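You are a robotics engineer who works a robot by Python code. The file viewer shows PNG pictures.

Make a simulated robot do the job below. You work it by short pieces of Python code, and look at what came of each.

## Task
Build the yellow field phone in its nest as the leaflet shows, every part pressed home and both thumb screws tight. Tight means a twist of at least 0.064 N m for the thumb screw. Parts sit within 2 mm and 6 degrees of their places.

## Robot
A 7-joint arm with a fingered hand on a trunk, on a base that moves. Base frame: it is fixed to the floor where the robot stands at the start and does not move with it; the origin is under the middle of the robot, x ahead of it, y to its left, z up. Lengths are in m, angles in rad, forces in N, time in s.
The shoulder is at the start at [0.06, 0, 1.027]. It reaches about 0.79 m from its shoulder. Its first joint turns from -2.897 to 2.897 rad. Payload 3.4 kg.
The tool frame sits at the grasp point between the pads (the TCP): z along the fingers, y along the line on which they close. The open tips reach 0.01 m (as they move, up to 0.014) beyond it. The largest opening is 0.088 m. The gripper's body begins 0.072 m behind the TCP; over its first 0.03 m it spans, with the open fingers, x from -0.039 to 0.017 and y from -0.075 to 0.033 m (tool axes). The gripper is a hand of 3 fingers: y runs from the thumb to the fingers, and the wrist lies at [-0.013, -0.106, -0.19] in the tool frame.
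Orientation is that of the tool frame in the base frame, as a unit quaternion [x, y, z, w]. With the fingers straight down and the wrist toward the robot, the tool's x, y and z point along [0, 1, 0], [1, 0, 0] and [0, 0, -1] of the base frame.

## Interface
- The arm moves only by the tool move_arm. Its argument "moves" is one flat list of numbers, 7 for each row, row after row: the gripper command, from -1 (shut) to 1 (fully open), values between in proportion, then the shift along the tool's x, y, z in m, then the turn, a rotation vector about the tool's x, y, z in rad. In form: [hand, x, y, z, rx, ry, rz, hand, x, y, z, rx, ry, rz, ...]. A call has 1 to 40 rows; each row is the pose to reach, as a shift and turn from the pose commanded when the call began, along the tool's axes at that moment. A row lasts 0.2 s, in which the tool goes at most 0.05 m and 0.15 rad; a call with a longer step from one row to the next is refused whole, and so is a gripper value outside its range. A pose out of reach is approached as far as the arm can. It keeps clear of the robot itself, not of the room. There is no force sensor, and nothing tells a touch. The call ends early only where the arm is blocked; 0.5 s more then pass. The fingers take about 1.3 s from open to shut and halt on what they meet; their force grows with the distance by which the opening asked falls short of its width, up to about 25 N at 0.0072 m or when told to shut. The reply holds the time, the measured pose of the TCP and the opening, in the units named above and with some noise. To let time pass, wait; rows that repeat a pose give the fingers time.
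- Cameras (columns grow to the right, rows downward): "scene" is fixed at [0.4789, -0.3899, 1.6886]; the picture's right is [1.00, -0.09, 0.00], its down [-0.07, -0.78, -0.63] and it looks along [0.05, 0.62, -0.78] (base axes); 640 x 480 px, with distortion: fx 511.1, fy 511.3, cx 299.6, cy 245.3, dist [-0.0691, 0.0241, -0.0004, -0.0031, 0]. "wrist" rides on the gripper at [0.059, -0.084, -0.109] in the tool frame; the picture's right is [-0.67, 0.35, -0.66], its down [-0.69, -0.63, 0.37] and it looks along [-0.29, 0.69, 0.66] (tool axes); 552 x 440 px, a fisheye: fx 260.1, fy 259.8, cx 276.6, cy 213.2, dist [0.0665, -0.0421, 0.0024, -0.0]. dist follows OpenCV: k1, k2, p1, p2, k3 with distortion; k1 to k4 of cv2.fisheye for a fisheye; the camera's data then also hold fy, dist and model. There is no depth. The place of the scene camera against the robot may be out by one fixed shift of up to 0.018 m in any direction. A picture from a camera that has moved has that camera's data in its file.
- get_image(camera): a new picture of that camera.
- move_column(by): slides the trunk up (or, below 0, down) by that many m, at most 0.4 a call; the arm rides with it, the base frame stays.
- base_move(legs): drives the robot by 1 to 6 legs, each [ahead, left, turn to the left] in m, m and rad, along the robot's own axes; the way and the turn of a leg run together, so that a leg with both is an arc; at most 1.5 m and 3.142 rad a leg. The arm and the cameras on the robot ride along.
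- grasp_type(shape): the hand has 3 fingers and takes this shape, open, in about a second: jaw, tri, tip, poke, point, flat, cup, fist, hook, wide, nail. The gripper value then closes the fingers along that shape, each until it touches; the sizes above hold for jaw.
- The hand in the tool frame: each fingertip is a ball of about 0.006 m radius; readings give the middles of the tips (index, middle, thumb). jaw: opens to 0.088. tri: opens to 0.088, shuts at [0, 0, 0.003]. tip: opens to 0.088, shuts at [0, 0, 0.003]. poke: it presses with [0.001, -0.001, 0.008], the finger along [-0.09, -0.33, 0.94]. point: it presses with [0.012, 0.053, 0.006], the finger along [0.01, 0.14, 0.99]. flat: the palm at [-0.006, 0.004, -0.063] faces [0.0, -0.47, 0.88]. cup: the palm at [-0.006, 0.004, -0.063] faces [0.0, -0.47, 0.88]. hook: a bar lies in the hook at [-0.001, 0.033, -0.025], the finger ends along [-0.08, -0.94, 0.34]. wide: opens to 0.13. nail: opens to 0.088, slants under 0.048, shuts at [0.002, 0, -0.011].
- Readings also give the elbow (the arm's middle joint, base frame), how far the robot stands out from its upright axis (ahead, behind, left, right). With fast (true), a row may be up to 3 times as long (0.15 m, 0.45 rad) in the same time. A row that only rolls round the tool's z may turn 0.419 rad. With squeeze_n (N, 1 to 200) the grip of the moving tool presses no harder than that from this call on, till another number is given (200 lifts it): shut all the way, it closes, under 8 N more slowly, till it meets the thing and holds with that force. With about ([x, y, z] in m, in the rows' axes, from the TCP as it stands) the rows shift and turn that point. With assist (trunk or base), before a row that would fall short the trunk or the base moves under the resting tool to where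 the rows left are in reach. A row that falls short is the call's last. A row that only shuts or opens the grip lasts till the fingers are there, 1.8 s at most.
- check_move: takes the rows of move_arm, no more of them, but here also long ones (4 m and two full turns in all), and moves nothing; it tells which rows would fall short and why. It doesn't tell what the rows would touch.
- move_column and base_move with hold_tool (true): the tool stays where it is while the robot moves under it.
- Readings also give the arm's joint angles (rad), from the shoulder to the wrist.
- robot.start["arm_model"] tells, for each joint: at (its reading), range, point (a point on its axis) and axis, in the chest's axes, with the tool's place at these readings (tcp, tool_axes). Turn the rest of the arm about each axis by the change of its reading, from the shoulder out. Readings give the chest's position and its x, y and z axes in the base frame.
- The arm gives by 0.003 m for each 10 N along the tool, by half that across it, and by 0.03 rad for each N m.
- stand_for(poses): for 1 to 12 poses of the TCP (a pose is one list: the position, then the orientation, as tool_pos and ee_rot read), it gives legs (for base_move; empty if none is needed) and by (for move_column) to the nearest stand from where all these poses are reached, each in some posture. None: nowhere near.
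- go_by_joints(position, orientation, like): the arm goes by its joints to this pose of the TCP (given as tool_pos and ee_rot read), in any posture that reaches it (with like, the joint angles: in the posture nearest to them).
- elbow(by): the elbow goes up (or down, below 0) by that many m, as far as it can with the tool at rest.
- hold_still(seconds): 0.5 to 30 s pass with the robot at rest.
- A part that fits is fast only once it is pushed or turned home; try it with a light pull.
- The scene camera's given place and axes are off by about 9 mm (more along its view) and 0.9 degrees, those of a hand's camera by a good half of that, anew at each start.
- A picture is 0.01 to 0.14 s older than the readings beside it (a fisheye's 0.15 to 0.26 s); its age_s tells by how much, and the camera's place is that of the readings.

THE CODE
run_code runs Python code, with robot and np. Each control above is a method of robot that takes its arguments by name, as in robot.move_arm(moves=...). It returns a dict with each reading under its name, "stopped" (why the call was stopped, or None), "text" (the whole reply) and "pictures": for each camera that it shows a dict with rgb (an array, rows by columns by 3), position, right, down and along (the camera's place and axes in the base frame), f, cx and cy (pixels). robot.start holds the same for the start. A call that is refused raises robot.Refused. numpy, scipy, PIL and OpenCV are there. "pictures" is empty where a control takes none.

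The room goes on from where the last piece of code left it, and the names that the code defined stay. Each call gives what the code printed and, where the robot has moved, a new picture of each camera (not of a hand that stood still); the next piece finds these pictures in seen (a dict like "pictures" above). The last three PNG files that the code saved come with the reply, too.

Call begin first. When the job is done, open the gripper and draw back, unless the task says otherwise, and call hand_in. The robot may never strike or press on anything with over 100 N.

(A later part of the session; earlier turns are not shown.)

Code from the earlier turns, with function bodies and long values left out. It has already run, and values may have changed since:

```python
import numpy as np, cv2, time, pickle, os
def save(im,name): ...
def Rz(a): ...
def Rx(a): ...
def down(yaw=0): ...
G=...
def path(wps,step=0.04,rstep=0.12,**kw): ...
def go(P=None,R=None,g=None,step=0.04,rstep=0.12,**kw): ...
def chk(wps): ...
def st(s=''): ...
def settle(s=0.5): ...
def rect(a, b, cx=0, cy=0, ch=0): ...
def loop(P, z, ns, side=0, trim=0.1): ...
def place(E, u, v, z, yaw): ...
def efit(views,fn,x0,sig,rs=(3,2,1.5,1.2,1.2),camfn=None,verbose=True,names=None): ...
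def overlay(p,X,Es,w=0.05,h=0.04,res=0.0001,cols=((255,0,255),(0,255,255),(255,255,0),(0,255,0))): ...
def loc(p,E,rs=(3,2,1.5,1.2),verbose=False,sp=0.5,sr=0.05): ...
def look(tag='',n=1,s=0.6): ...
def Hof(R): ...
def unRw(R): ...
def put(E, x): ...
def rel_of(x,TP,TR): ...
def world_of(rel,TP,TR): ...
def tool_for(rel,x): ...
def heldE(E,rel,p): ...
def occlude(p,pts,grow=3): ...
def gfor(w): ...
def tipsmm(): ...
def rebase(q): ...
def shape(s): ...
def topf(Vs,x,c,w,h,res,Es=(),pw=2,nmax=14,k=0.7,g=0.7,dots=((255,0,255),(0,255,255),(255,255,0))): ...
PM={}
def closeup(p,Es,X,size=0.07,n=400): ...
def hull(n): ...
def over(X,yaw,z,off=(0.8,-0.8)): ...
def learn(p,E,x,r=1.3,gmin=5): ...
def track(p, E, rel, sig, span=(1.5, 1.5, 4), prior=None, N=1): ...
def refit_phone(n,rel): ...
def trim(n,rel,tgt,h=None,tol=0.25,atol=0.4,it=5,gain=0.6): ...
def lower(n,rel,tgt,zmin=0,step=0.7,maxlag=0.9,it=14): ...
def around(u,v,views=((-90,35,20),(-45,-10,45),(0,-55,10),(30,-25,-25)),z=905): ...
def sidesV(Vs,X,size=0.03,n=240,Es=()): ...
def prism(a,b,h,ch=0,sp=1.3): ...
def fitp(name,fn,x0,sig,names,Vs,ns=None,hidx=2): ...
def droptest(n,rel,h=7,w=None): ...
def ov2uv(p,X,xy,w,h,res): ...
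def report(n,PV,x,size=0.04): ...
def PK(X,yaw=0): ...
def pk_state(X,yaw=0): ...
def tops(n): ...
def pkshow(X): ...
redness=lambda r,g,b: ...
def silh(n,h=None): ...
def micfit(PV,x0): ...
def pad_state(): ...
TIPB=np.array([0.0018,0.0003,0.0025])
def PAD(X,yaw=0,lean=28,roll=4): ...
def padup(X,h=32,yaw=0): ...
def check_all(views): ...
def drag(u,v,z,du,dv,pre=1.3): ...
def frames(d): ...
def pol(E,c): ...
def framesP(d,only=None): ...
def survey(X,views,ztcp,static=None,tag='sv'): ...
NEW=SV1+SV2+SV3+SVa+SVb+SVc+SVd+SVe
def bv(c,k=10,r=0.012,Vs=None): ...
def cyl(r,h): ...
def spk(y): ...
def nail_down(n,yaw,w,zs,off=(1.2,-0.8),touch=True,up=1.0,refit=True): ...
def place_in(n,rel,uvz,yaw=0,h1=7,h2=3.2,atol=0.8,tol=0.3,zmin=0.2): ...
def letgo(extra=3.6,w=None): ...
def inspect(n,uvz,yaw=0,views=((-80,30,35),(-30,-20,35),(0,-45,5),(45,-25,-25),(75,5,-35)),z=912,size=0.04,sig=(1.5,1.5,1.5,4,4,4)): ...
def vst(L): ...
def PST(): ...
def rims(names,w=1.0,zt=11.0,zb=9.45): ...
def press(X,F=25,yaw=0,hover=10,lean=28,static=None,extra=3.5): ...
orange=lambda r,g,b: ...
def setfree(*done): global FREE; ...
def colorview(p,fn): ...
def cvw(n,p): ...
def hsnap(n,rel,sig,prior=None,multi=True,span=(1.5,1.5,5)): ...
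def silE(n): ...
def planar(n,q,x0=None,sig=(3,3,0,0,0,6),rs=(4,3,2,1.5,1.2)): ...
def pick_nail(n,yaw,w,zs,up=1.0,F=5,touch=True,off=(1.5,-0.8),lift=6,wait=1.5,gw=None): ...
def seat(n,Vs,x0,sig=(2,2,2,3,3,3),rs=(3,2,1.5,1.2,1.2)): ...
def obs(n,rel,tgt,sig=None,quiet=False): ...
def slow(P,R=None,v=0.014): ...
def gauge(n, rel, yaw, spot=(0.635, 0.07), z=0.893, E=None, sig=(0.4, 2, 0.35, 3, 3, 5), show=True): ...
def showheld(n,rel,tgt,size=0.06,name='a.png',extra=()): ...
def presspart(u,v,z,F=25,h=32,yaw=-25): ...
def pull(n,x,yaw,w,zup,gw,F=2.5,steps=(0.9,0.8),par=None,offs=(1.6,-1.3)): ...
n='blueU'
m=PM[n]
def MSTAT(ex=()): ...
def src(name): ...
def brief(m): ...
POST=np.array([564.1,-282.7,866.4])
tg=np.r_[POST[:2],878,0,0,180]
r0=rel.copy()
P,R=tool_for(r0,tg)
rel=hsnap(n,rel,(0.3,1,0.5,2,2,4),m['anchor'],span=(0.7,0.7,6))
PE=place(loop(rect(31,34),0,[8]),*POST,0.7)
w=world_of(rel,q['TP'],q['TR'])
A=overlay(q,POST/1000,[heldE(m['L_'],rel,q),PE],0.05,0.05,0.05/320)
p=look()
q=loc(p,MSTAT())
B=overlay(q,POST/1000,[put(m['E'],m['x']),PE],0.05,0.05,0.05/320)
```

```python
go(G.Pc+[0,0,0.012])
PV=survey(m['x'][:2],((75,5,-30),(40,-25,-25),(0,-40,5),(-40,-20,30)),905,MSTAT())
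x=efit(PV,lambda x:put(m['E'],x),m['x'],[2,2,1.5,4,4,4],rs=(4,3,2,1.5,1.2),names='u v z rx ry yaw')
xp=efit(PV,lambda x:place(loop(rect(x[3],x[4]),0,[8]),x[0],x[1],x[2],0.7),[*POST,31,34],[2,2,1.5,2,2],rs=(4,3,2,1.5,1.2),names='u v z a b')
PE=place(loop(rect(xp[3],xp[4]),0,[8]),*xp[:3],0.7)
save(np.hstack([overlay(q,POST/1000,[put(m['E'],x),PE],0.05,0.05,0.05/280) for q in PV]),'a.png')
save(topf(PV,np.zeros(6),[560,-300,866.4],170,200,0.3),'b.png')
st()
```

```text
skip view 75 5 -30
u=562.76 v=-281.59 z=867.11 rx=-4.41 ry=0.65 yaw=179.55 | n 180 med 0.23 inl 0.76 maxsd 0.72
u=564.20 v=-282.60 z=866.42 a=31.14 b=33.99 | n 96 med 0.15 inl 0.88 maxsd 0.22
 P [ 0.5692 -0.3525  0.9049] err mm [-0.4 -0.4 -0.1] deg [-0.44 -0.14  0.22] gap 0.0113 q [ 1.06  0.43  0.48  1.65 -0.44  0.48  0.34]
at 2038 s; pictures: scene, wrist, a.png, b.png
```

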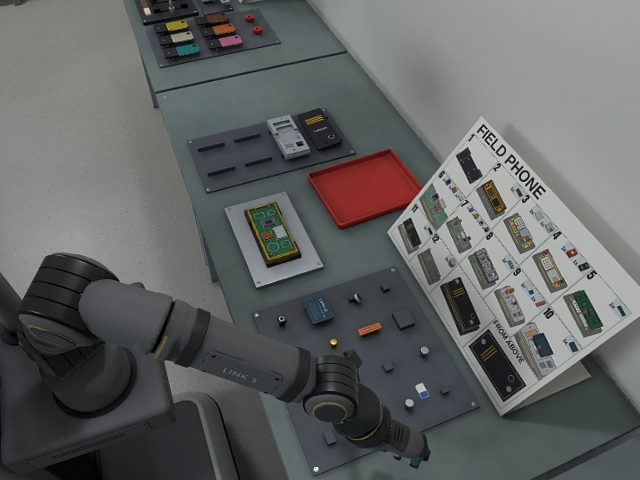

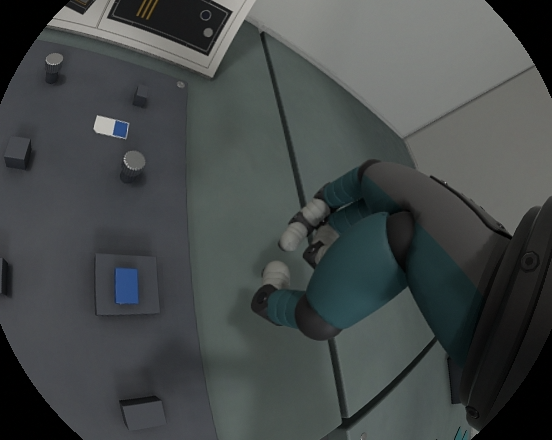

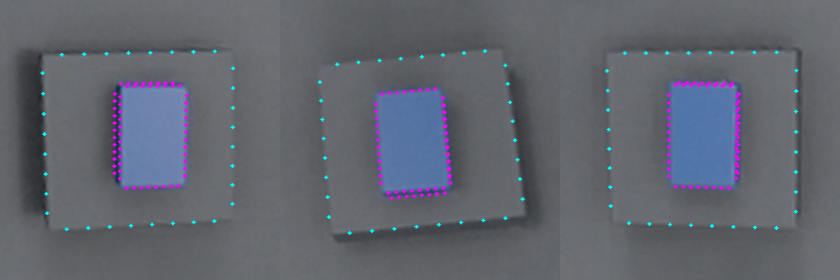

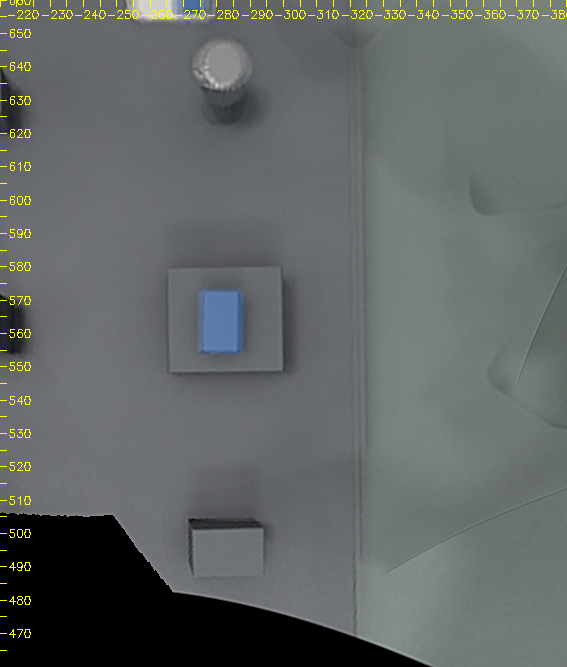

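```python
m['x']=np.r_[x[:2],867.0,0,0,x[5]]; POST=xp[:3].copy()
NT=np.array([2,-1.6,-3.0])
def NP(X,roll,yaw=0,nt=None):
    R=Rz(yaw)@Rx(roll)@down(0); return (np.array(X[:3],float)-R@(NT if nt is None else np.array(nt)))/1000,R
def FST(): return vst([MSTAT((n,)),PE])
C=np.r_[m['x'][:2],868.9]
print(chk([(*NP(C+[0,0,25],-22),G.grip),(*NP(C,-22),G.grip),(*NP(C+[0,0,10],-22),G.grip),(*NP(C+[0,0,10],20),G.grip),(*NP(C+[0,0,3],66),G.grip)])[:500])
go(*NP(C+[0,0,30],-22),g=gfor(0.0195)); go(*NP(C+[0,0,8],-22),step=0.008)
p=look(); q=loc(p,FST()); print(G.fit['n'],G.fit['inl'],(q['TP']-G.Pc)*1000); rebase(q)
x=efit([q],lambda x:put(m['E'],x),m['x'],[0.6,0.6,0,0,0,1],names='u v z rx ry yaw')
save(overlay(q,C/1000,[put(m['E'],x),PE],0.05,0.05,0.05/400),'a.png'); st()
```

```text
every row is in reach
fingertips at the last pose, as now bent (base frame): [[0.632, -0.122, 0.874], [0.627, -0.156, 0.878], [0.61, -0.13, 0.875]]
74 0.7702702702702703 [-1.0824  0.4062 -0.0864]
u=562.45 v=-280.59 z=867.00 rx=0.00 ry=0.00 yaw=179.41 | n 52 med 0.20 inl 0.75 maxsd 0.59
 P [ 0.5643 -0.2855  0.8735] err mm [ 1.  -1.3 -1.3] deg [ 0.03  0.14 -0.04] gap 0.019 q [ 1.2   0.34  0.71  1.97 -0.6   0.2  -0.19]
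at 2042 s; pictures: scene, wrist, a.png
```

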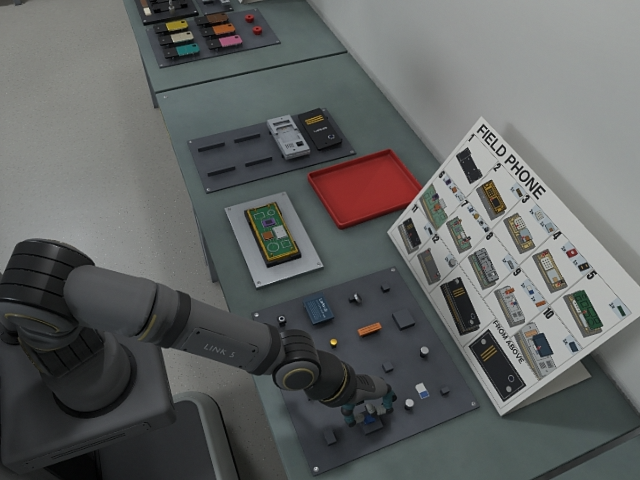

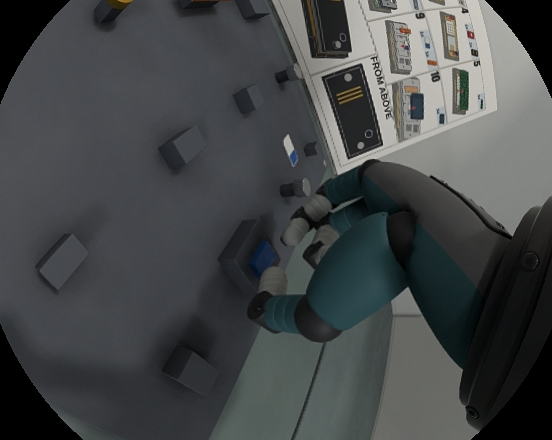

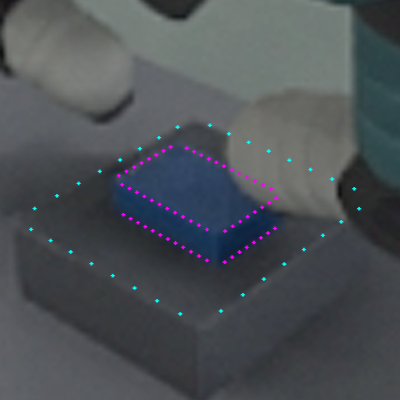

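```python
PE=place(vst([loop(rect(31.1,34),0,[12]),loop(rect(31.1,34),-11.9,[12],side=1)]),*POST,0.7)
def ploc(p,withpart=True,sp=1.0):
    E=vst([MSTAT((n,)),PE]+([put(m['E'],m['x'])] if withpart else []))
    return loc(p,E,rs=(4,3,2,1.5,1.2),sp=sp)
p=look(n=3); q=ploc(p); print(G.fit['n'],G.fit['inl'],(q['TP']-p['TP'])*1000,(q['TP']-G.P)*1000)
save(overlay(q,C/1000,[put(m['E'],m['x']),PE],0.06,0.06,0.06/480),'a.png')
```

```text
161 0.639751552795031 [-0.3341  0.3496  0.6102] [-1.1343  0.8247  1.6875]
at 2042 s; pictures: scene, wrist, a.png
```

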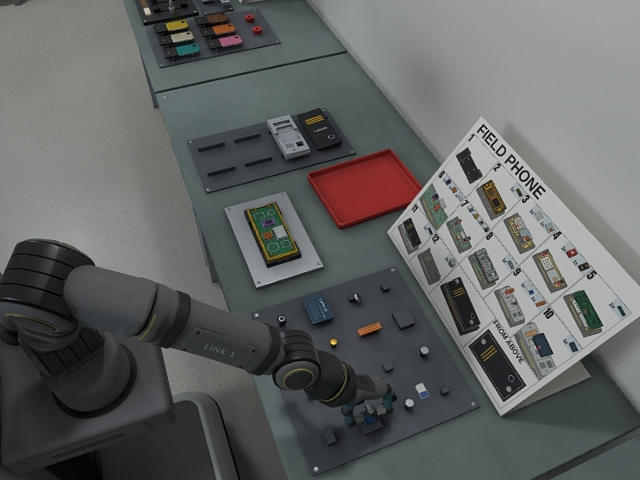

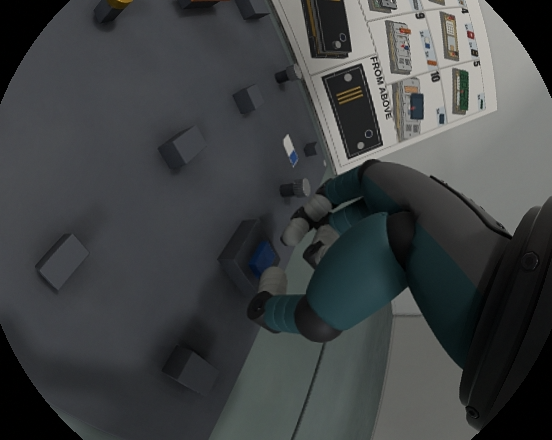

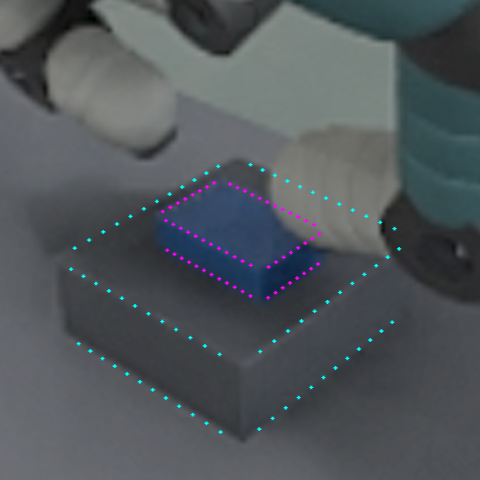

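```python
rebase(q); C=np.r_[m['x'][0]-0.3,m['x'][1]+0.3,868.7]
go(*NP(C+[0,0,3],-22),step=0.003); p=look(); q=ploc(p); rebase(q)
P,R=NP(C,-22); go(P,R,step=0.0015)
for k in range(3):
    p=look(); q=ploc(p); e=(q['TP']-P)*1000; print(e.round(2),G.fit['n'],round(G.fit['inl'],2),tipsmm()[::2])
    if abs(e[2])<0.35 and np.abs(e[:2]).max()<0.7: break
    if k<2: go(G.Pc-0.6*e/1000,step=0.001)
xx=efit([q],lambda x:put(m['E'],x),m['x'],(0.5,0.5,0,0,0,0.6),rs=(2,1.5,1.2),verbose=False)
rel0=rel_of(xx,q['TP'],q['TR']); print(rel0.round(1)); m['L_']=learn(q,m['E'],xx)
G.T=[closeup(q,[put(m['L_'],xx)],q['TP']+q['TR']@[0,0,-0.003],0.036,300)]
go(g=gfor(0.0092),squeeze_n=2.5); p=look(); print(G.gap,tipsmm()[::2])
G.T.append(closeup(p,[heldE(m['L_'],rel0,p)],p['TP']+p['TR']@[0,0,-0.003],0.036,300))
go(G.Pc+[0,0,0.004],step=0.002); settle(1.0); p=look(); print(G.gap,tipsmm()[::2])
G.T.append(closeup(p,[heldE(m['L_'],rel0,p)],p['TP']+p['TR']@[0,0,-0.003],0.036,300))
save(np.hstack(G.T),'a.png')
```

```text
[-0.03  1.17  0.  ] 123 0.68 [[2.2, 15.5, -9.9], [2.1, -15.5, -12.9]]
[ 0.09  1.16 -0.  ] 119 0.68 [[2.2, 15.5, -9.9], [2.1, -15.5, -12.9]]
[-0.54 -0.15  0.45] 130 0.75 [[2.2, 15.5, -9.9], [2.1, -15.5, -12.9]]
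[ -0.9   3.6   1.3  21.8  -0.1 179.6]
0.0136 [[1.8, 11.6, -11.0], [1.9, -14.4, -11.7]]
0.0091 [[1.3, 10.5, -9.2], [1.8, -11.7, -10.8]]
at 2052 s; pictures: scene, wrist, a.png
```

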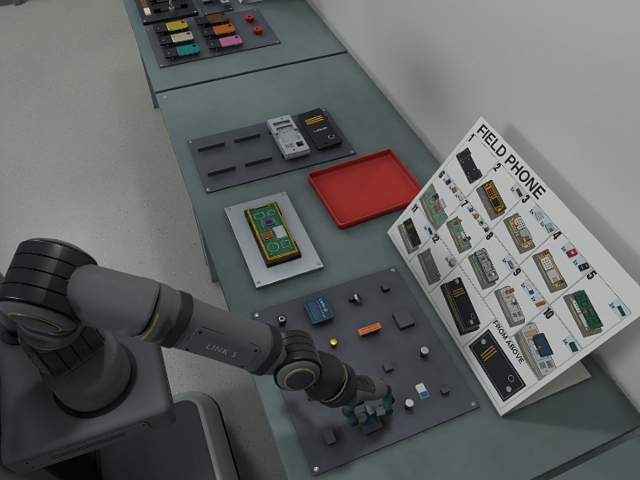

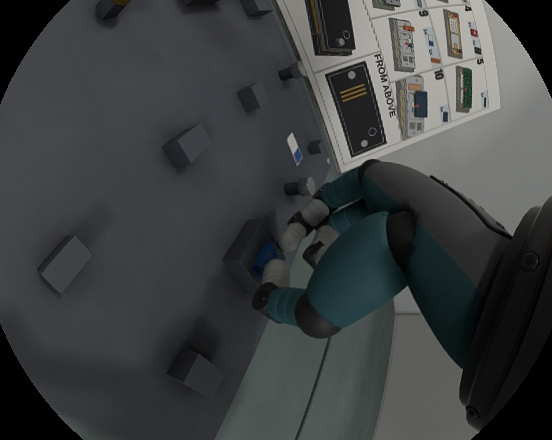

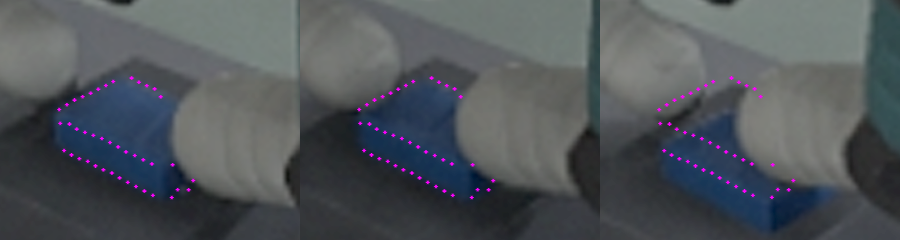

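```python
def tilt_pick(zc,roll=-22,w=19.5,gw=9.2,F=2.5,dv=0.0,lift=4):
    go(g=gfor(w/1000)); p=look(); q=loc(p,vst([MSTAT((n,)),PE]),rs=(4,3,2,1.5,1.2),sp=1.0)
    m['x']=efit([q],lambda x:put(m['E'],x),m['x'],(0.7,0.7,0,0,0,2),rs=(3,2,1.5,1.2),names='u v z rx ry yaw'); rebase(q)
    C=np.r_[m['x'][0],m['x'][1]+dv,zc]
    go(*NP(C+[0,0,3],roll),step=0.003); p=look(); q=ploc(p); rebase(q)
    P,R=NP(C,roll); go(P,R,step=0.0015)
    for k in range(3):
        p=look(); q=ploc(p); e=(q['TP']-P)*1000; print(e.round(2),G.fit['n'],round(G.fit['inl'],2),tipsmm()[::2],((G.P-G.Pc)*1000).round(1))
        if abs(e[2])<0.35 and np.abs(e[:2]).max()<0.8: break
        if k<2: go(G.Pc-0.6*e/1000,step=0.001)
    xx=efit([q],lambda x:put(m['E'],x),m['x'],(0.5,0.5,0,0,0,0.6),rs=(2,1.5,1.2),verbose=False)
    rel0=rel_of(xx,q['TP'],q['TR']); print(rel0.round(1)); m['L_']=learn(q,m['E'],xx)
    G.T=[closeup(q,[put(m['L_'],xx)],q['TP']+q['TR']@[0,0,-0.003],0.036,300)]
    go(g=gfor(gw/1000),squeeze_n=F); p=look(); print(G.gap,tipsmm()[::2])
    G.T.append(closeup(p,[heldE(m['L_'],rel0,p)],p['TP']+p['TR']@[0,0,-0.003],0.036,300))
    go(G.Pc+[0,0,lift/1000],step=0.002); settle(1.0); p=look(); print(G.gap,tipsmm()[::2])
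    G.T.append(closeup(p,[heldE(m['L_'],rel0,p)],p['TP']+p['TR']@[0,0,-0.003],0.036,300))
    save(np.hstack(G.T),'a.png'); return rel0
rel0=tilt_pick(867.7,roll=-20)
```

```text
u=561.53 v=-280.44 z=867.00 rx=0.00 ry=0.00 yaw=177.86 | n 49 med 0.26 inl 0.67 maxsd 0.69
[-0.16 -0.78 -0.24] 139 0.75 [[1.4, 15.4, -10.1], [1.8, -16.7, -11.5]] [-0.1 -0.7 -0.8]
[ -1.6   2.9   2.8  19.9   0.1 177.7]
0.0139 [[1.9, 11.8, -10.1], [1.8, -14.9, -11.6]]
0.0093 [[2.9, 10.5, -10.7], [3.5, -11.0, -11.1]]
at 2060 s; pictures: scene, wrist, a.png
```

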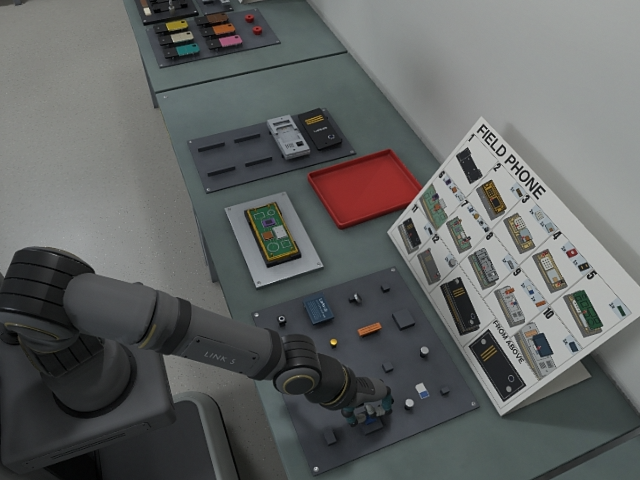

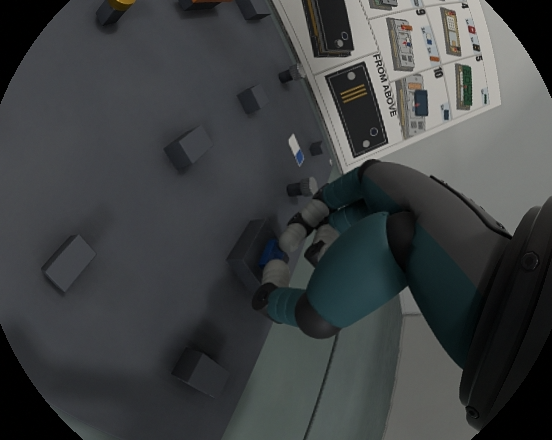

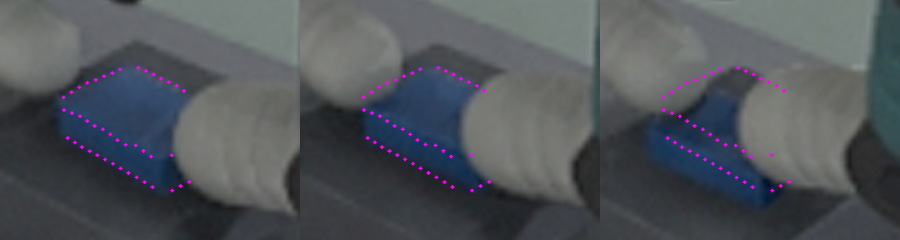

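```python
p=look(n=3); A=overlay(p,np.r_[m['x'][:2],869]/1000,[],0.05,0.05,0.05/400)
go(g=gfor(0.02)); go(G.Pc+[0,0,0.012],step=0.004); p=look(n=3); q=loc(p,vst([MSTAT((n,)),PE]),rs=(4,3,2,1.5,1.2),sp=1.0)
B=overlay(q,np.r_[m['x'][:2],869]/1000,[put(m['E'],m['x']),PE],0.05,0.05,0.05/400)
save(np.hstack([A,B]),'a.png')
```

```text
at 2065 s; pictures: scene, wrist, a.png
```

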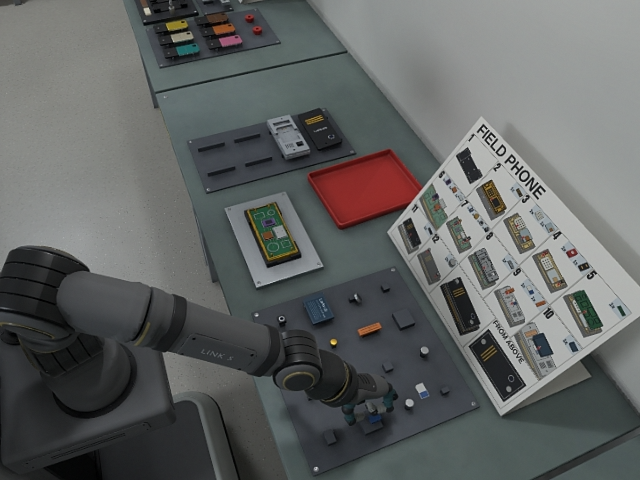

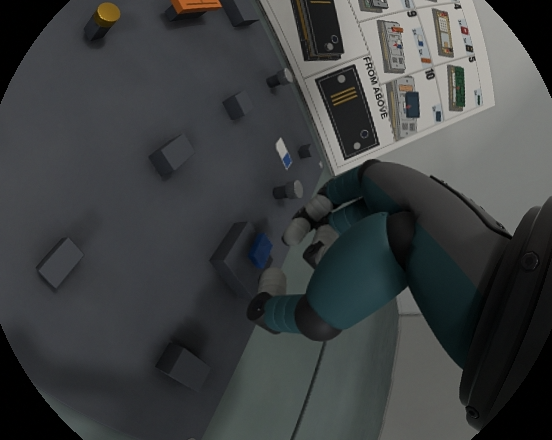

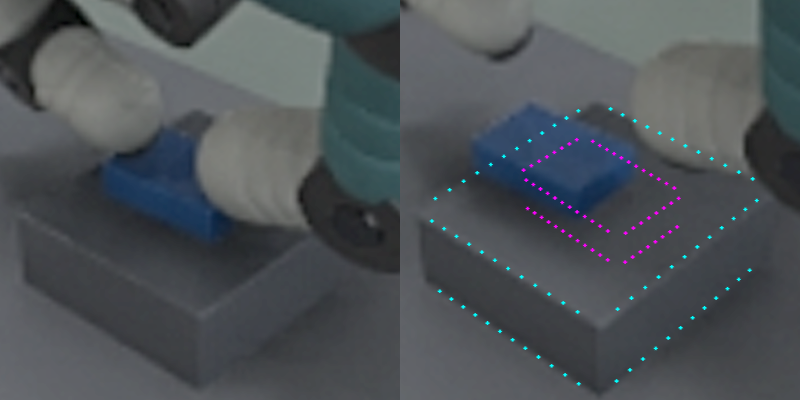

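```python
go(G.Pc+[0,0,0.02],step=0.01)
PV=survey([571,-281],((-30,-20,30),(0,-40,5),(40,-25,-25)),905,vst([MSTAT((n,)),PE]))
x=efit(PV,lambda x:put(m['E'],x),[571,-281,867,0,0,178],[3,3,0,0,0,8],rs=(8,6,4,3,2,1.5,1.2),names='u v z rx ry yaw')
save(np.hstack([overlay(q,POST/1000,[put(m['E'],x),PE],0.05,0.05,0.05/280) for q in PV]),'a.png')
save(topf(list(PV)+list(NEW),np.zeros(6),[595,-170,866.4],320,280,0.35),'b.png')
```

```text
u=572.33 v=-282.68 z=867.00 rx=0.00 ry=0.00 yaw=184.94 | n 175 med 0.20 inl 0.81 maxsd 0.25
at 2073 s; pictures: scene, wrist, a.png, b.png
```

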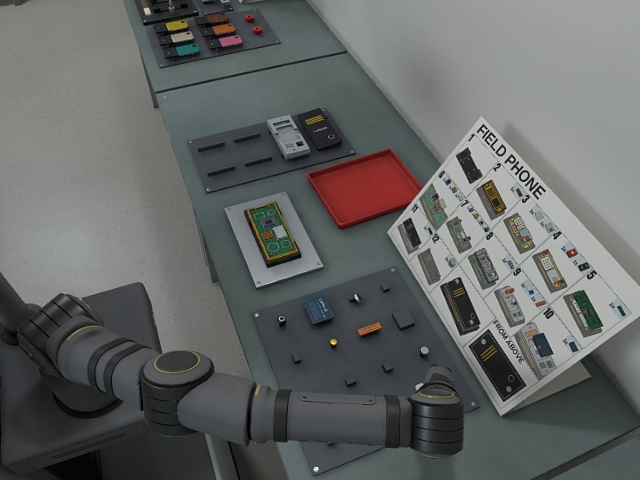

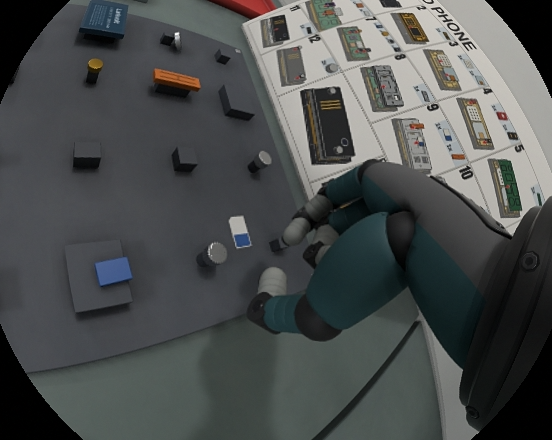

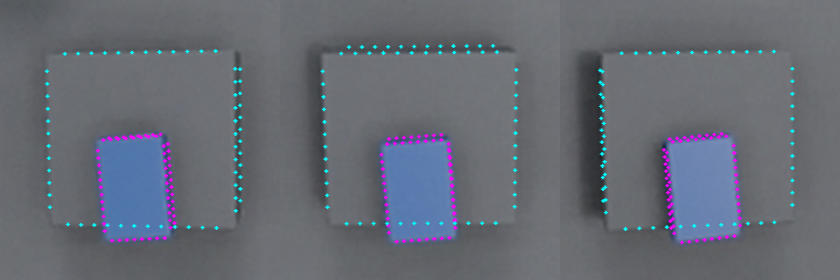

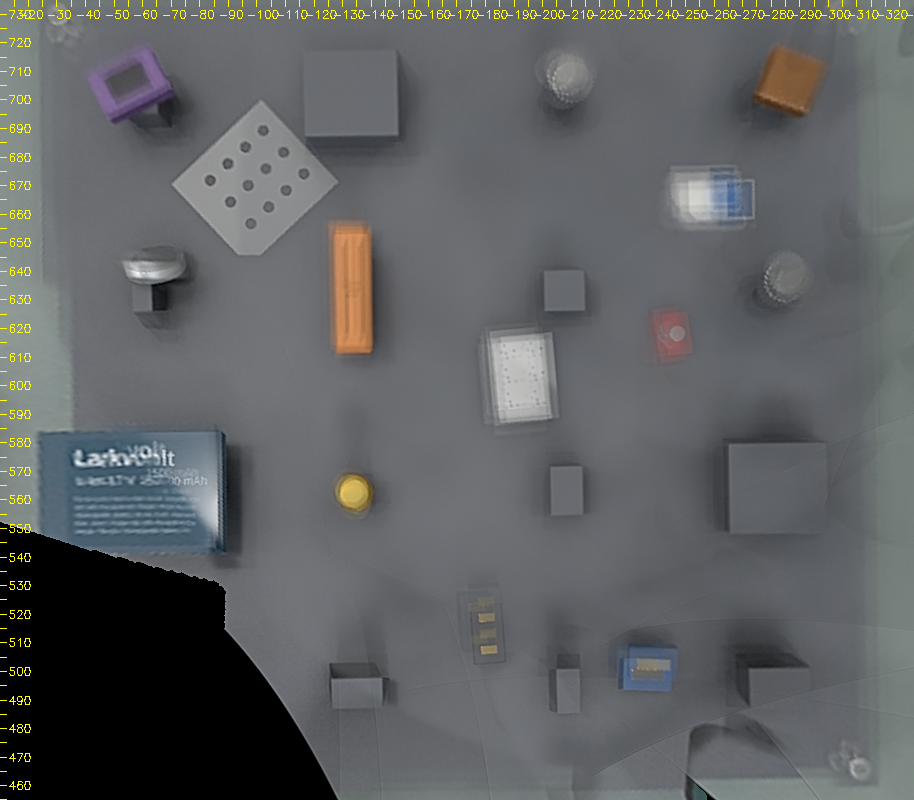

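```python
m['x']=x.copy()
xp2=efit(list(PV)+list(NEW),lambda x:place(loop(rect(x[3],x[4]),0,[6]),x[0],x[1],x[2],0.7),[633,-208,866.4,14,14],[2,2,1.,2,2],rs=(4,3,2,1.5,1.2),names='u v z a b')
POST2=xp2[:3].copy(); PE2=place(vst([loop(rect(*xp2[3:5]),0,[6]),loop(rect(*xp2[3:5]),-11.9,[6],side=1)]),*POST2,0.7)
for yw in (95,-85):
    t=chk([(*over(x,yw,895),G.grip),(*over(x,yw,864),G.grip),(*over(x,yw,875),G.grip),(*over(POST2,yw-5,875),G.grip),(*over(POST2,yw-5,864),G.grip)]); print(yw,t[:300])
st()
```

```text
u=633.42 v=-207.68 z=865.90 a=14.14 b=14.08 | n 704 med 0.17 inl 0.82 maxsd 0.03
95 would fall short: row 1, 2, 4, 5, 6 (row 1: the arm is stretched; short by 0.004 m and 0.052 rad; the last pose is in reach with the trunk moved by 0.05 m; with assist the robot looks for a place from which the rows are in reach)
fingertips at the last pose, as now bent (base frame): [[0.66, -0.014,
-85 every row is in reach
fingertips at the last pose, as now bent (base frame): [[0.672, -0.045, 0.875], [0.658, -0.03, 0.904], [0.663, -0.015, 0.875]]
 P [ 0.6484 -0.298   0.9054] err mm [-0.1 -0.5  0.4] deg [ 0.    0.   -0.03] gap 0.0207 q [ 1.    1.18  1.09  0.66 -0.37  1.34 -1.18]
at 2073 s; pictures: scene, wrist
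```

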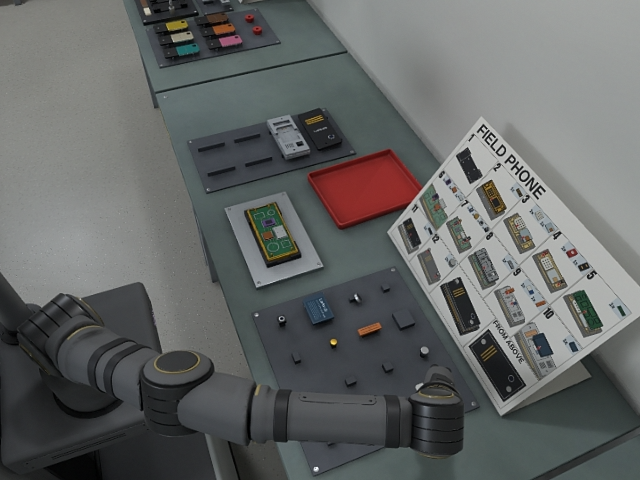

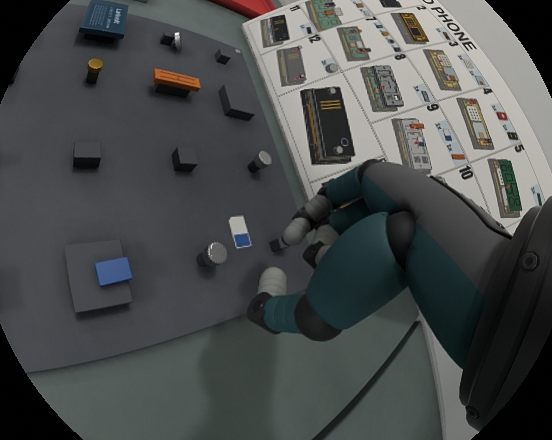

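```python
E_=vst([PE,PE2]).copy(); E_[:,:3]*=1000; PM['posts']={'E':E_,'x':np.zeros(6)}
go(G.Pc+[0,0,0.005]); go(*over([580,-280],-20,905)); go(*over(m['x'],-85,900))
rel=pick_nail(n,-85,14.0,865.7,up=2.3,F=2.5,off=(2.3,-2.4),gw=3.2,lift=5,wait=0.6); st()
```

```text
blueU=572.48 v=-282.54 z=867.00 rx=0.00 ry=0.00 yaw=184.86 | n 45 med 0.26 inl 0.80 maxsd 0.50
TCP err [-0.3  0.2  0.2] rel0 [ -2.2   2.5   1.9   0.4   0.2 -90. ] [[1.4, 13.8, -10.9], [2.2, -13.9, -11.2]]
2087.6 0.0084 rel [ -1.    2.7   1.9  -0.3   0.3 -87.9] n36 i0.61
2089.1 0.0084 rel [ -1.1   2.7   1.6   0.7   2.  -87.1] n32 i0.62
2090.2 0.0084 rel [ -1.1   2.7   1.7   1.3   2.1 -87. ] n32 i0.75
 P [ 0.5706 -0.2834  0.869 ] err mm [ 0.2  1.8 -1. ] deg [-0.19  0.48 -0.19] gap 0.0084 q [ 0.54  0.47  0.22  1.66 -0.9   0.93  1.66]
at 2090 s; pictures: scene, wrist, a.png
```

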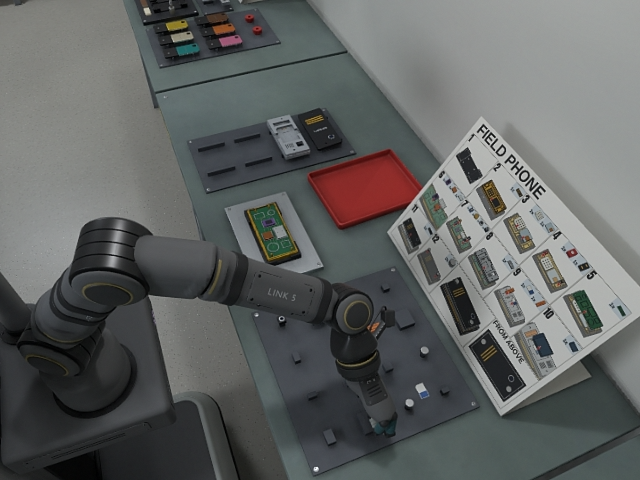

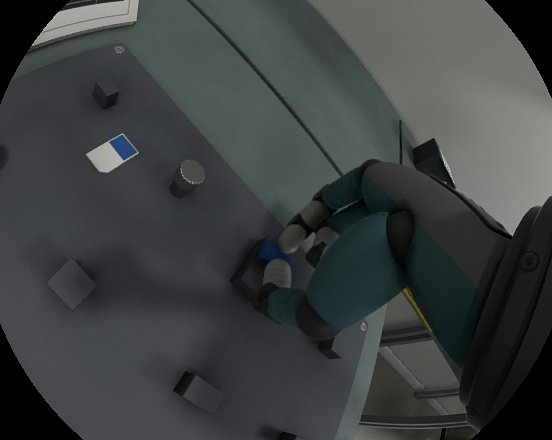

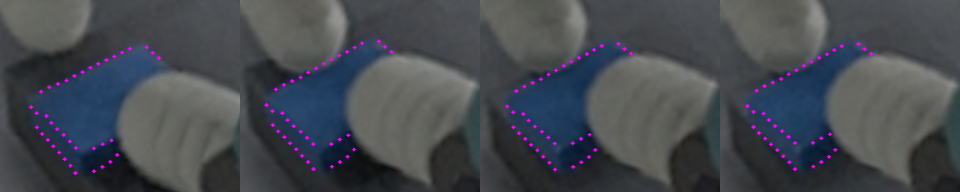

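```python
def setdown(n,rel,X,yaw,zb,hov=5,stat=None,size=0.05):
    m=PM[n]; r0=rel.copy(); r0[3:5]=0; g0=G.gap
    P,R=tool_for(r0,np.r_[X[:2],zb+hov,0,0,yaw]); go([G.Pc[0],G.Pc[1],max(G.Pc[2],P[2])],step=0.004); slow(P,R,v=0.016)
    assert abs(G.gap-g0)<0.002
    for h in (2.0,0.1):
        p=look(); rel=track(cvw(n,p),m['L_'],rel,(0.3,1,0.5,2,2,3),(0.6,0.6,3),m['anchor'])
        q=loc(occlude(p,heldE(hull(n),rel,p)[:,:3]),MSTAT((n,)),rs=(4,3,2,1.5,1.2),sp=0.8); w=world_of(rel,q['TP'],q['TR']); print(rel.round(1),w.round(1),round(G.fit['inl'],2))
        go(G.Pc+np.r_[(np.array(X[:2])-w[:2])*0.8,zb+h-w[2]]/1000,step=0.002)
    p=look(); q=loc(occlude(p,heldE(hull(n),rel,p)[:,:3]),MSTAT((n,)),sp=0.8); w=world_of(rel,q['TP'],q['TR']); print(w.round(1))
    save(overlay(q,np.r_[X[:2],zb]/1000,[heldE(m['L_'],rel,q),MSTAT((n,))],size,size,size/400),'a.png'); return rel,w
rel,w=setdown(n,rel,POST2+[0.8,0,0],180,866.8,hov=6)
```

```text
[ -1.2   2.6   1.5   1.7   1.1 -90. ] [ 634.7 -207.5  871.     0.7   -1.3  176.8] 0.84
[ -1.2   2.7   1.4   1.9   2.1 -88.6] [ 634.5 -207.9  869.5    1.7   -1.6  178.2] 0.88
[ 634.5 -207.2  866.8    1.7   -1.6  178.2]
at 2096 s; pictures: scene, wrist, a.png
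```

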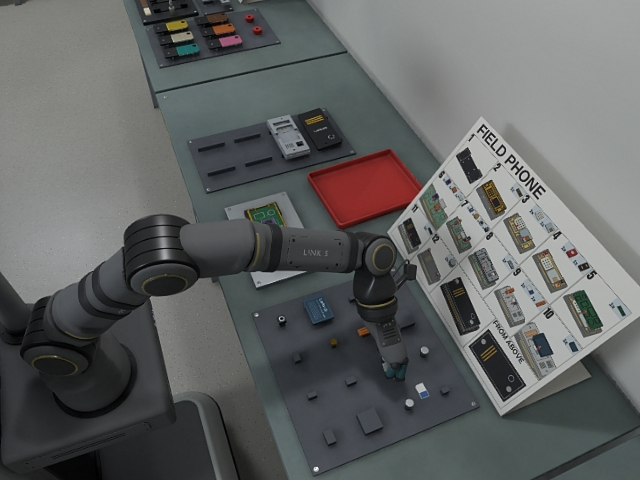

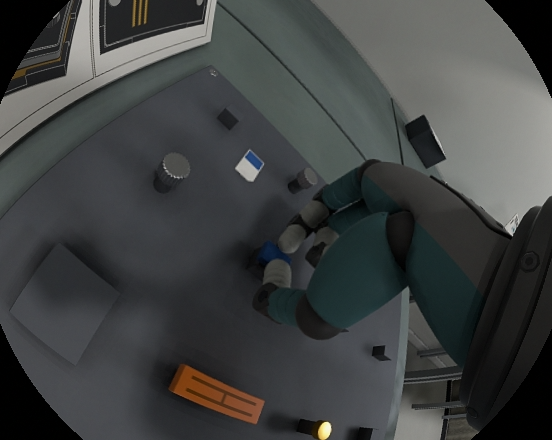

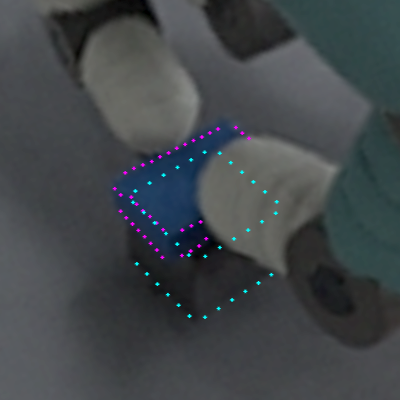

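```python
letgo(); go(G.Pc+[0,0,0.012]); m['x']=np.r_[w[:2],866.8,0,0,w[5]]
PV=survey(m['x'][:2],((-70,20,35),(-30,-20,30),(0,-40,5),(30,-30,-20)),905,MSTAT((n,)))
x=efit(PV,lambda x:put(m['E'],x),m['x'],[2,2,1,3,3,5],rs=(4,3,2,1.5,1.2),names='u v z rx ry yaw')
save(np.hstack([overlay(q,POST2/1000,[put(m['E'],x),PE2],0.04,0.04,0.04/240) for q in PV]),'a.png')
print(TIPB); 
```

```text
u=634.11 v=-207.07 z=866.91 rx=1.11 ry=0.33 yaw=179.91 | n 209 med 0.22 inl 0.71 maxsd 0.71
[0.0018 0.0003 0.0025]
at 2109 s; pictures: scene, wrist, a.png
```

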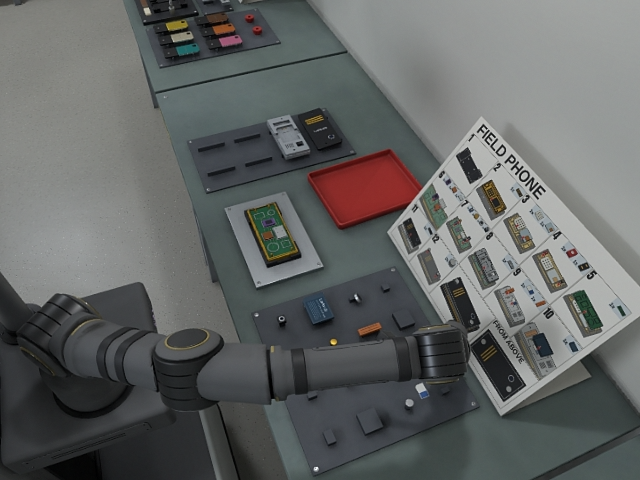

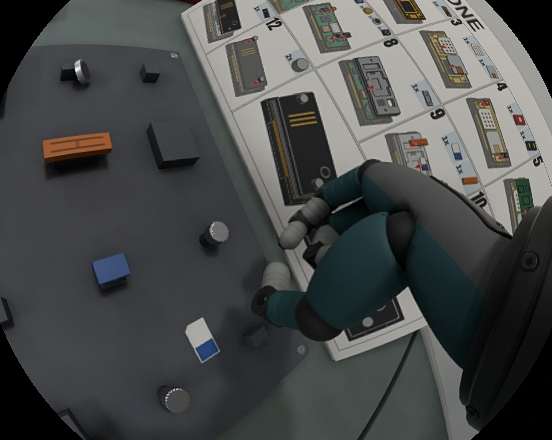

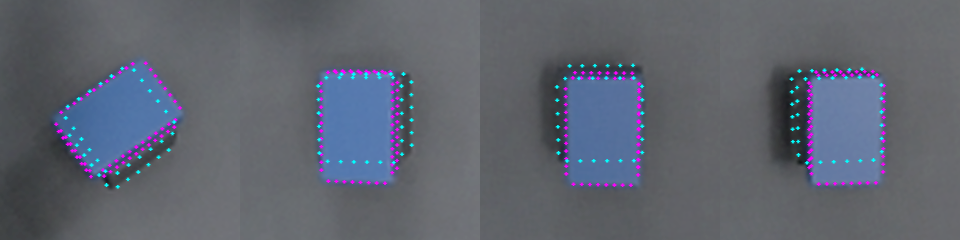

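```python
m['x']=np.r_[x[:2],866.9,0,0,x[5]]
go(*over([634,-207],0,915)); shape('tip')
for w_ in (26,17.7,26):
    go(g=gfor(w_/1000)); settle(0.5); print(w_,G.gap,tipsmm())
BT=np.array([1.5,0,2.5]); C=np.r_[m['x'][0],m['x'][1]+1.0,869.1]; D=np.array([564.2,-277,880])
print(chk([(*NP(C+[0,0,25],-45,nt=BT),G.grip),(*NP(C,-45,nt=BT),G.grip),(*NP(C+[0,0,10],-45,nt=BT),G.grip),(*NP(D,0,nt=BT),G.grip),(*NP(D,35,nt=BT),G.grip),(*NP(D-[0,0,6],70,nt=BT),G.grip)])[:500])
```

```text
26 0.0266 [[-0.2, 19.1, 3.1], [-7.1, -3.0, -40.4], [0.0, -19.9, 2.2]]
17.7 0.0206 [[0.4, 14.5, 3.0], [-6.8, -4.0, -40.2], [0.3, -16.4, 3.4]]
26 0.0259 [[0.8, 19.2, 3.6], [-7.2, -3.3, -40.3], [0.2, -20.1, 2.6]]
every row is in reach
fingertips at the last pose, as now bent (base frame): [[0.637, -0.109, 0.872], [0.627, -0.156, 0.88], [0.599, -0.119, 0.872]]
at 2116 s; pictures: scene, wrist
```

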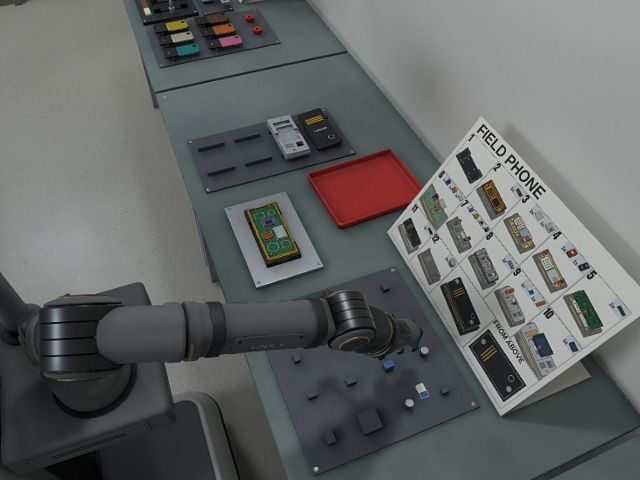

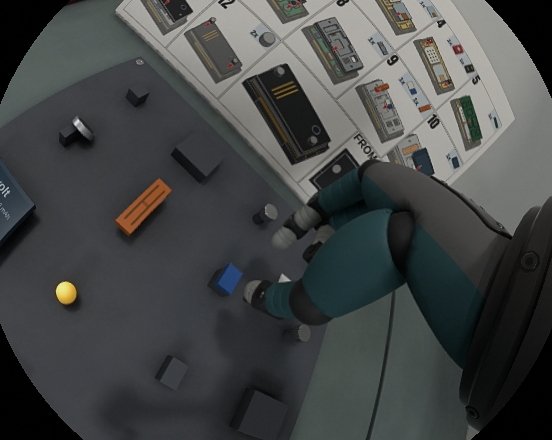

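```python
BT=np.array([0.3,-0.6,3.0]); go(g=gfor(0.024))
go(*NP(C+[0,0,28],-45,nt=BT)); go(*NP(C+[0,0,10],-45,nt=BT),step=0.008)
def ploc(p,sp=1.0): return loc(p,vst([MSTAT((n,)),put(m['E'],m['x'])]),rs=(4,3,2,1.5,1.2),sp=sp)
p=look(n=2); q=ploc(p); print(G.fit['n'],G.fit['inl'],(q['TP']-G.Pc)*1000); rebase(q)
save(overlay(q,C/1000,[put(m['E'],m['x']),MSTAT((n,))],0.06,0.06,0.06/480),'a.png'); st()
```

```text
206 0.5679611650485437 [ 0.7974  1.2412 -0.4956]
 P [ 0.6355 -0.2033  0.8817] err mm [-0.  -0.4  0.8] deg [ 0.05 -0.05 -0.  ] gap 0.0256 q [ 0.51  0.43  0.44  1.9  -1.7   0.64  0.95]
at 2121 s; pictures: scene, wrist, a.png
```

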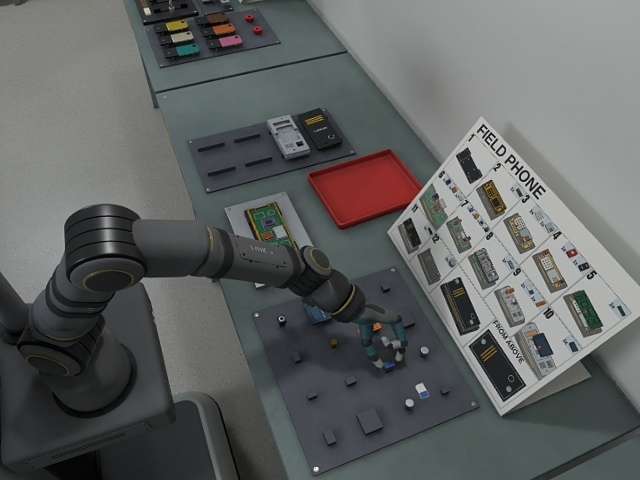

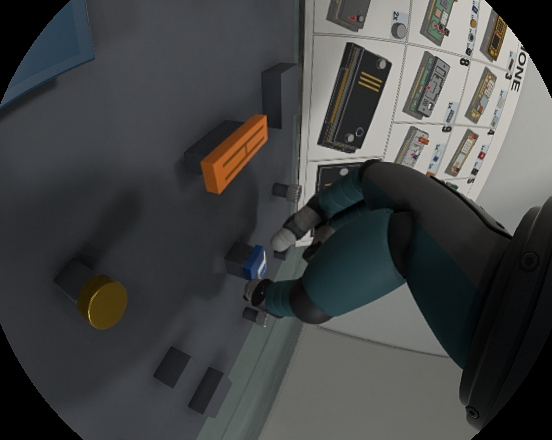

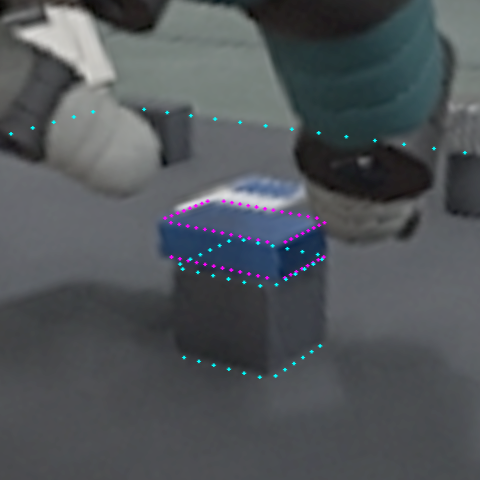

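```python
go(*NP(C+[0,0,3.5],-45,nt=BT),step=0.003); p=look(); q=ploc(p); rebase(q)
P,R=NP(C,-45,nt=BT); go(P,R,step=0.0015)
for k in range(3):
    p=look(); q=ploc(p); e=(q['TP']-P)*1000; print(e.round(2),G.fit['n'],round(G.fit['inl'],2),tipsmm()[::2],((G.P-G.Pc)*1000).round(1))
    if abs(e[2])<0.4 and np.abs(e[:2]).max()<0.8: break
    if k<2: go(G.Pc-0.6*e/1000,step=0.001)
rel0=rel_of(m['x'],q['TP'],q['TR']); print(rel0.round(1)); m['L_']=learn(q,m['E'],m['x'])
cu=lambda p,r: closeup(p,[heldE(m['E'],r,p)],p['TP']+p['TR']@[0,0,0.003],0.045,320)
G.T=[cu(q,rel0)]
go(g=gfor(0.011),squeeze_n=3); p=look(s=0.4); print(G.gap,tipsmm()[::2]); G.T.append(cu(p,rel0))
go(G.Pc+[0,0,0.005],step=0.003); p=look(s=0.5); print(G.gap,tipsmm()[::2]); G.T.append(cu(p,rel0))
save(np.hstack(G.T),'a.png')
```

```text
[ 0.61 -0.02  0.29] 191 0.53 [[0.0, 17.8, 3.3], [0.6, -18.0, 3.4]] [0.2 0.  0.8]
[  -1.2    1.4   -5.4   45.4    0.1 -179.8]
Traceback (most recent call last):
  File "code141", line 10, in <module>
    go(g=gfor(0.011),squeeze_n=3); p=look(s=0.4); print(G.gap,tipsmm()[::2]); G.T.append(cu(p,rel0))
                                     ~~~~^^^^^^^
  File "code16", line 2, in settle
    def settle(s=0.5): return upd(robot.hold_still(seconds=s))
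                                  ~~~~~~~~~~~~~~~~^^^^^^^^^^^
Refused: 0.4 is not a number from 0.5 to 30
at 2125 s; pictures: scene, wrist
```

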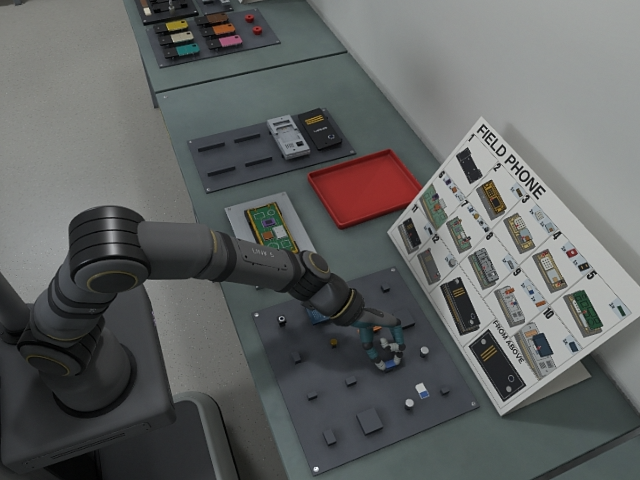

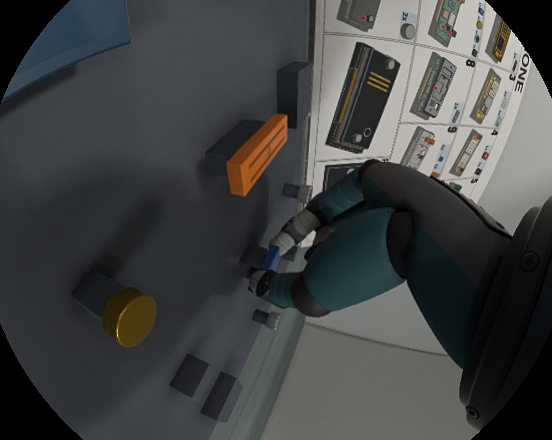

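```python
p=look(s=0.5); print(G.gap,tipsmm()[::2]); G.T.append(cu(p,rel0))
go(G.Pc+[0,0,0.005],step=0.003); p=look(s=0.5); print(G.gap,tipsmm()[::2]); G.T.append(cu(p,rel0))
save(np.hstack(G.T),'a.png')
```

```text
0.0167 [[-0.7, 13.6, 2.1], [-0.2, -13.3, 2.5]]
0.0168 [[0.1, 14.8, 2.9], [-0.2, -13.3, 2.5]]
at 2127 s; pictures: scene, wrist, a.png
```

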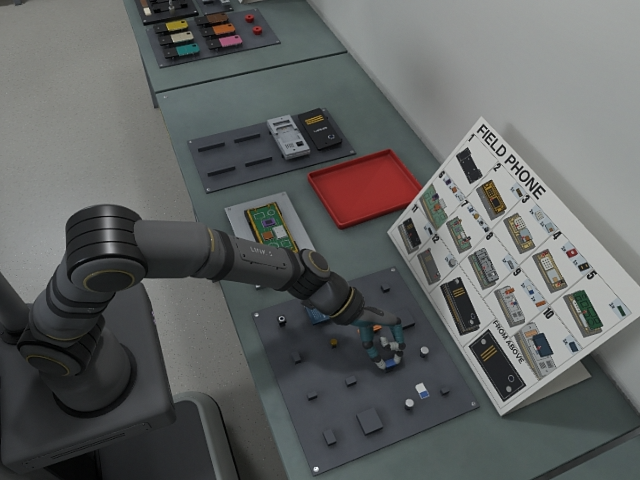

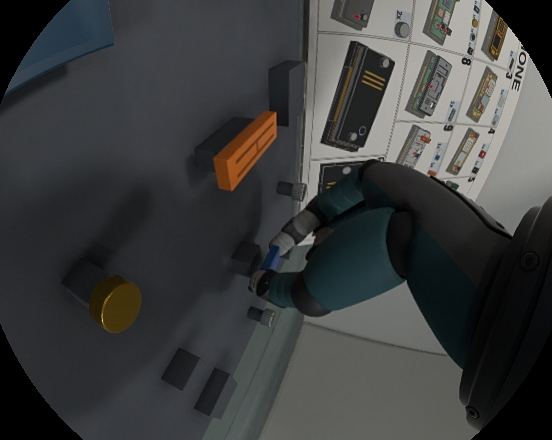

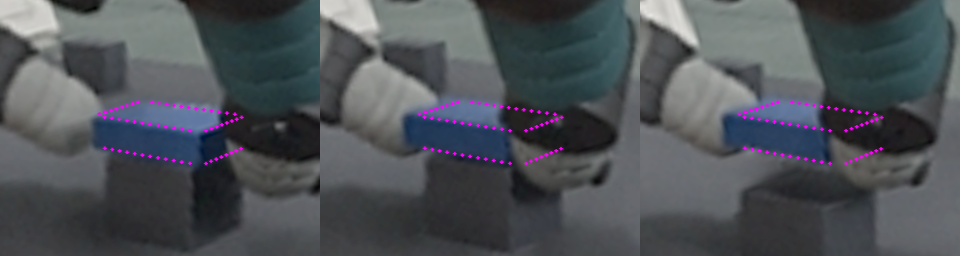

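```python
g0=G.gap
wp=[(*NP(np.r_[C[:2],885],-45,nt=BT),G.grip)]
D=np.array([564.2,-274.5,885])
for a in np.linspace(0,1,5)[1:]: wp.append((*NP(np.r_[C[:2]+(D[:2]-C[:2])*a,885],-45+a*65,nt=BT),G.grip))
for r_ in (35,50,62,70): wp.append((*NP(D,r_,nt=BT),G.grip))
path(wp,step=0.015,rstep=0.09); st(); print(G.last['elbow'] if 'elbow' in G.last else G.last.keys())
p=look(n=2); q=loc(occlude(p,heldE(hull(n),rel0,p)[:,:3]),MSTAT((n,)),rs=(4,3,2,1.5,1.2),sp=1.0); print(G.fit['n'],G.fit['inl'],(q['TP']-G.Pc)*1000,world_of(rel0,q['TP'],q['TR']).round(1))
save(overlay(q,(D-[0,0,10])/1000,[heldE(m['E'],rel0,q),MSTAT((n,))],0.07,0.07,0.07/520),'a.png')
```

```text
P [ 0.5641 -0.2796  0.8847] err mm [-0.7 -2.2 -1. ] deg [-0.1   0.04 -0.3 ] gap 0.0174 q [ 1.46  1.44  1.2   1.01  0.08  1.35 -0.4 ]
[0.277, -0.2178, 1.0008]
396 0.7878787878787878 [-0.4874 -1.8135 -0.9159] [ 563.1 -273.6  884.2  115.1   -0.5  179.8]
at 2134 s; pictures: scene, wrist, a.png
```

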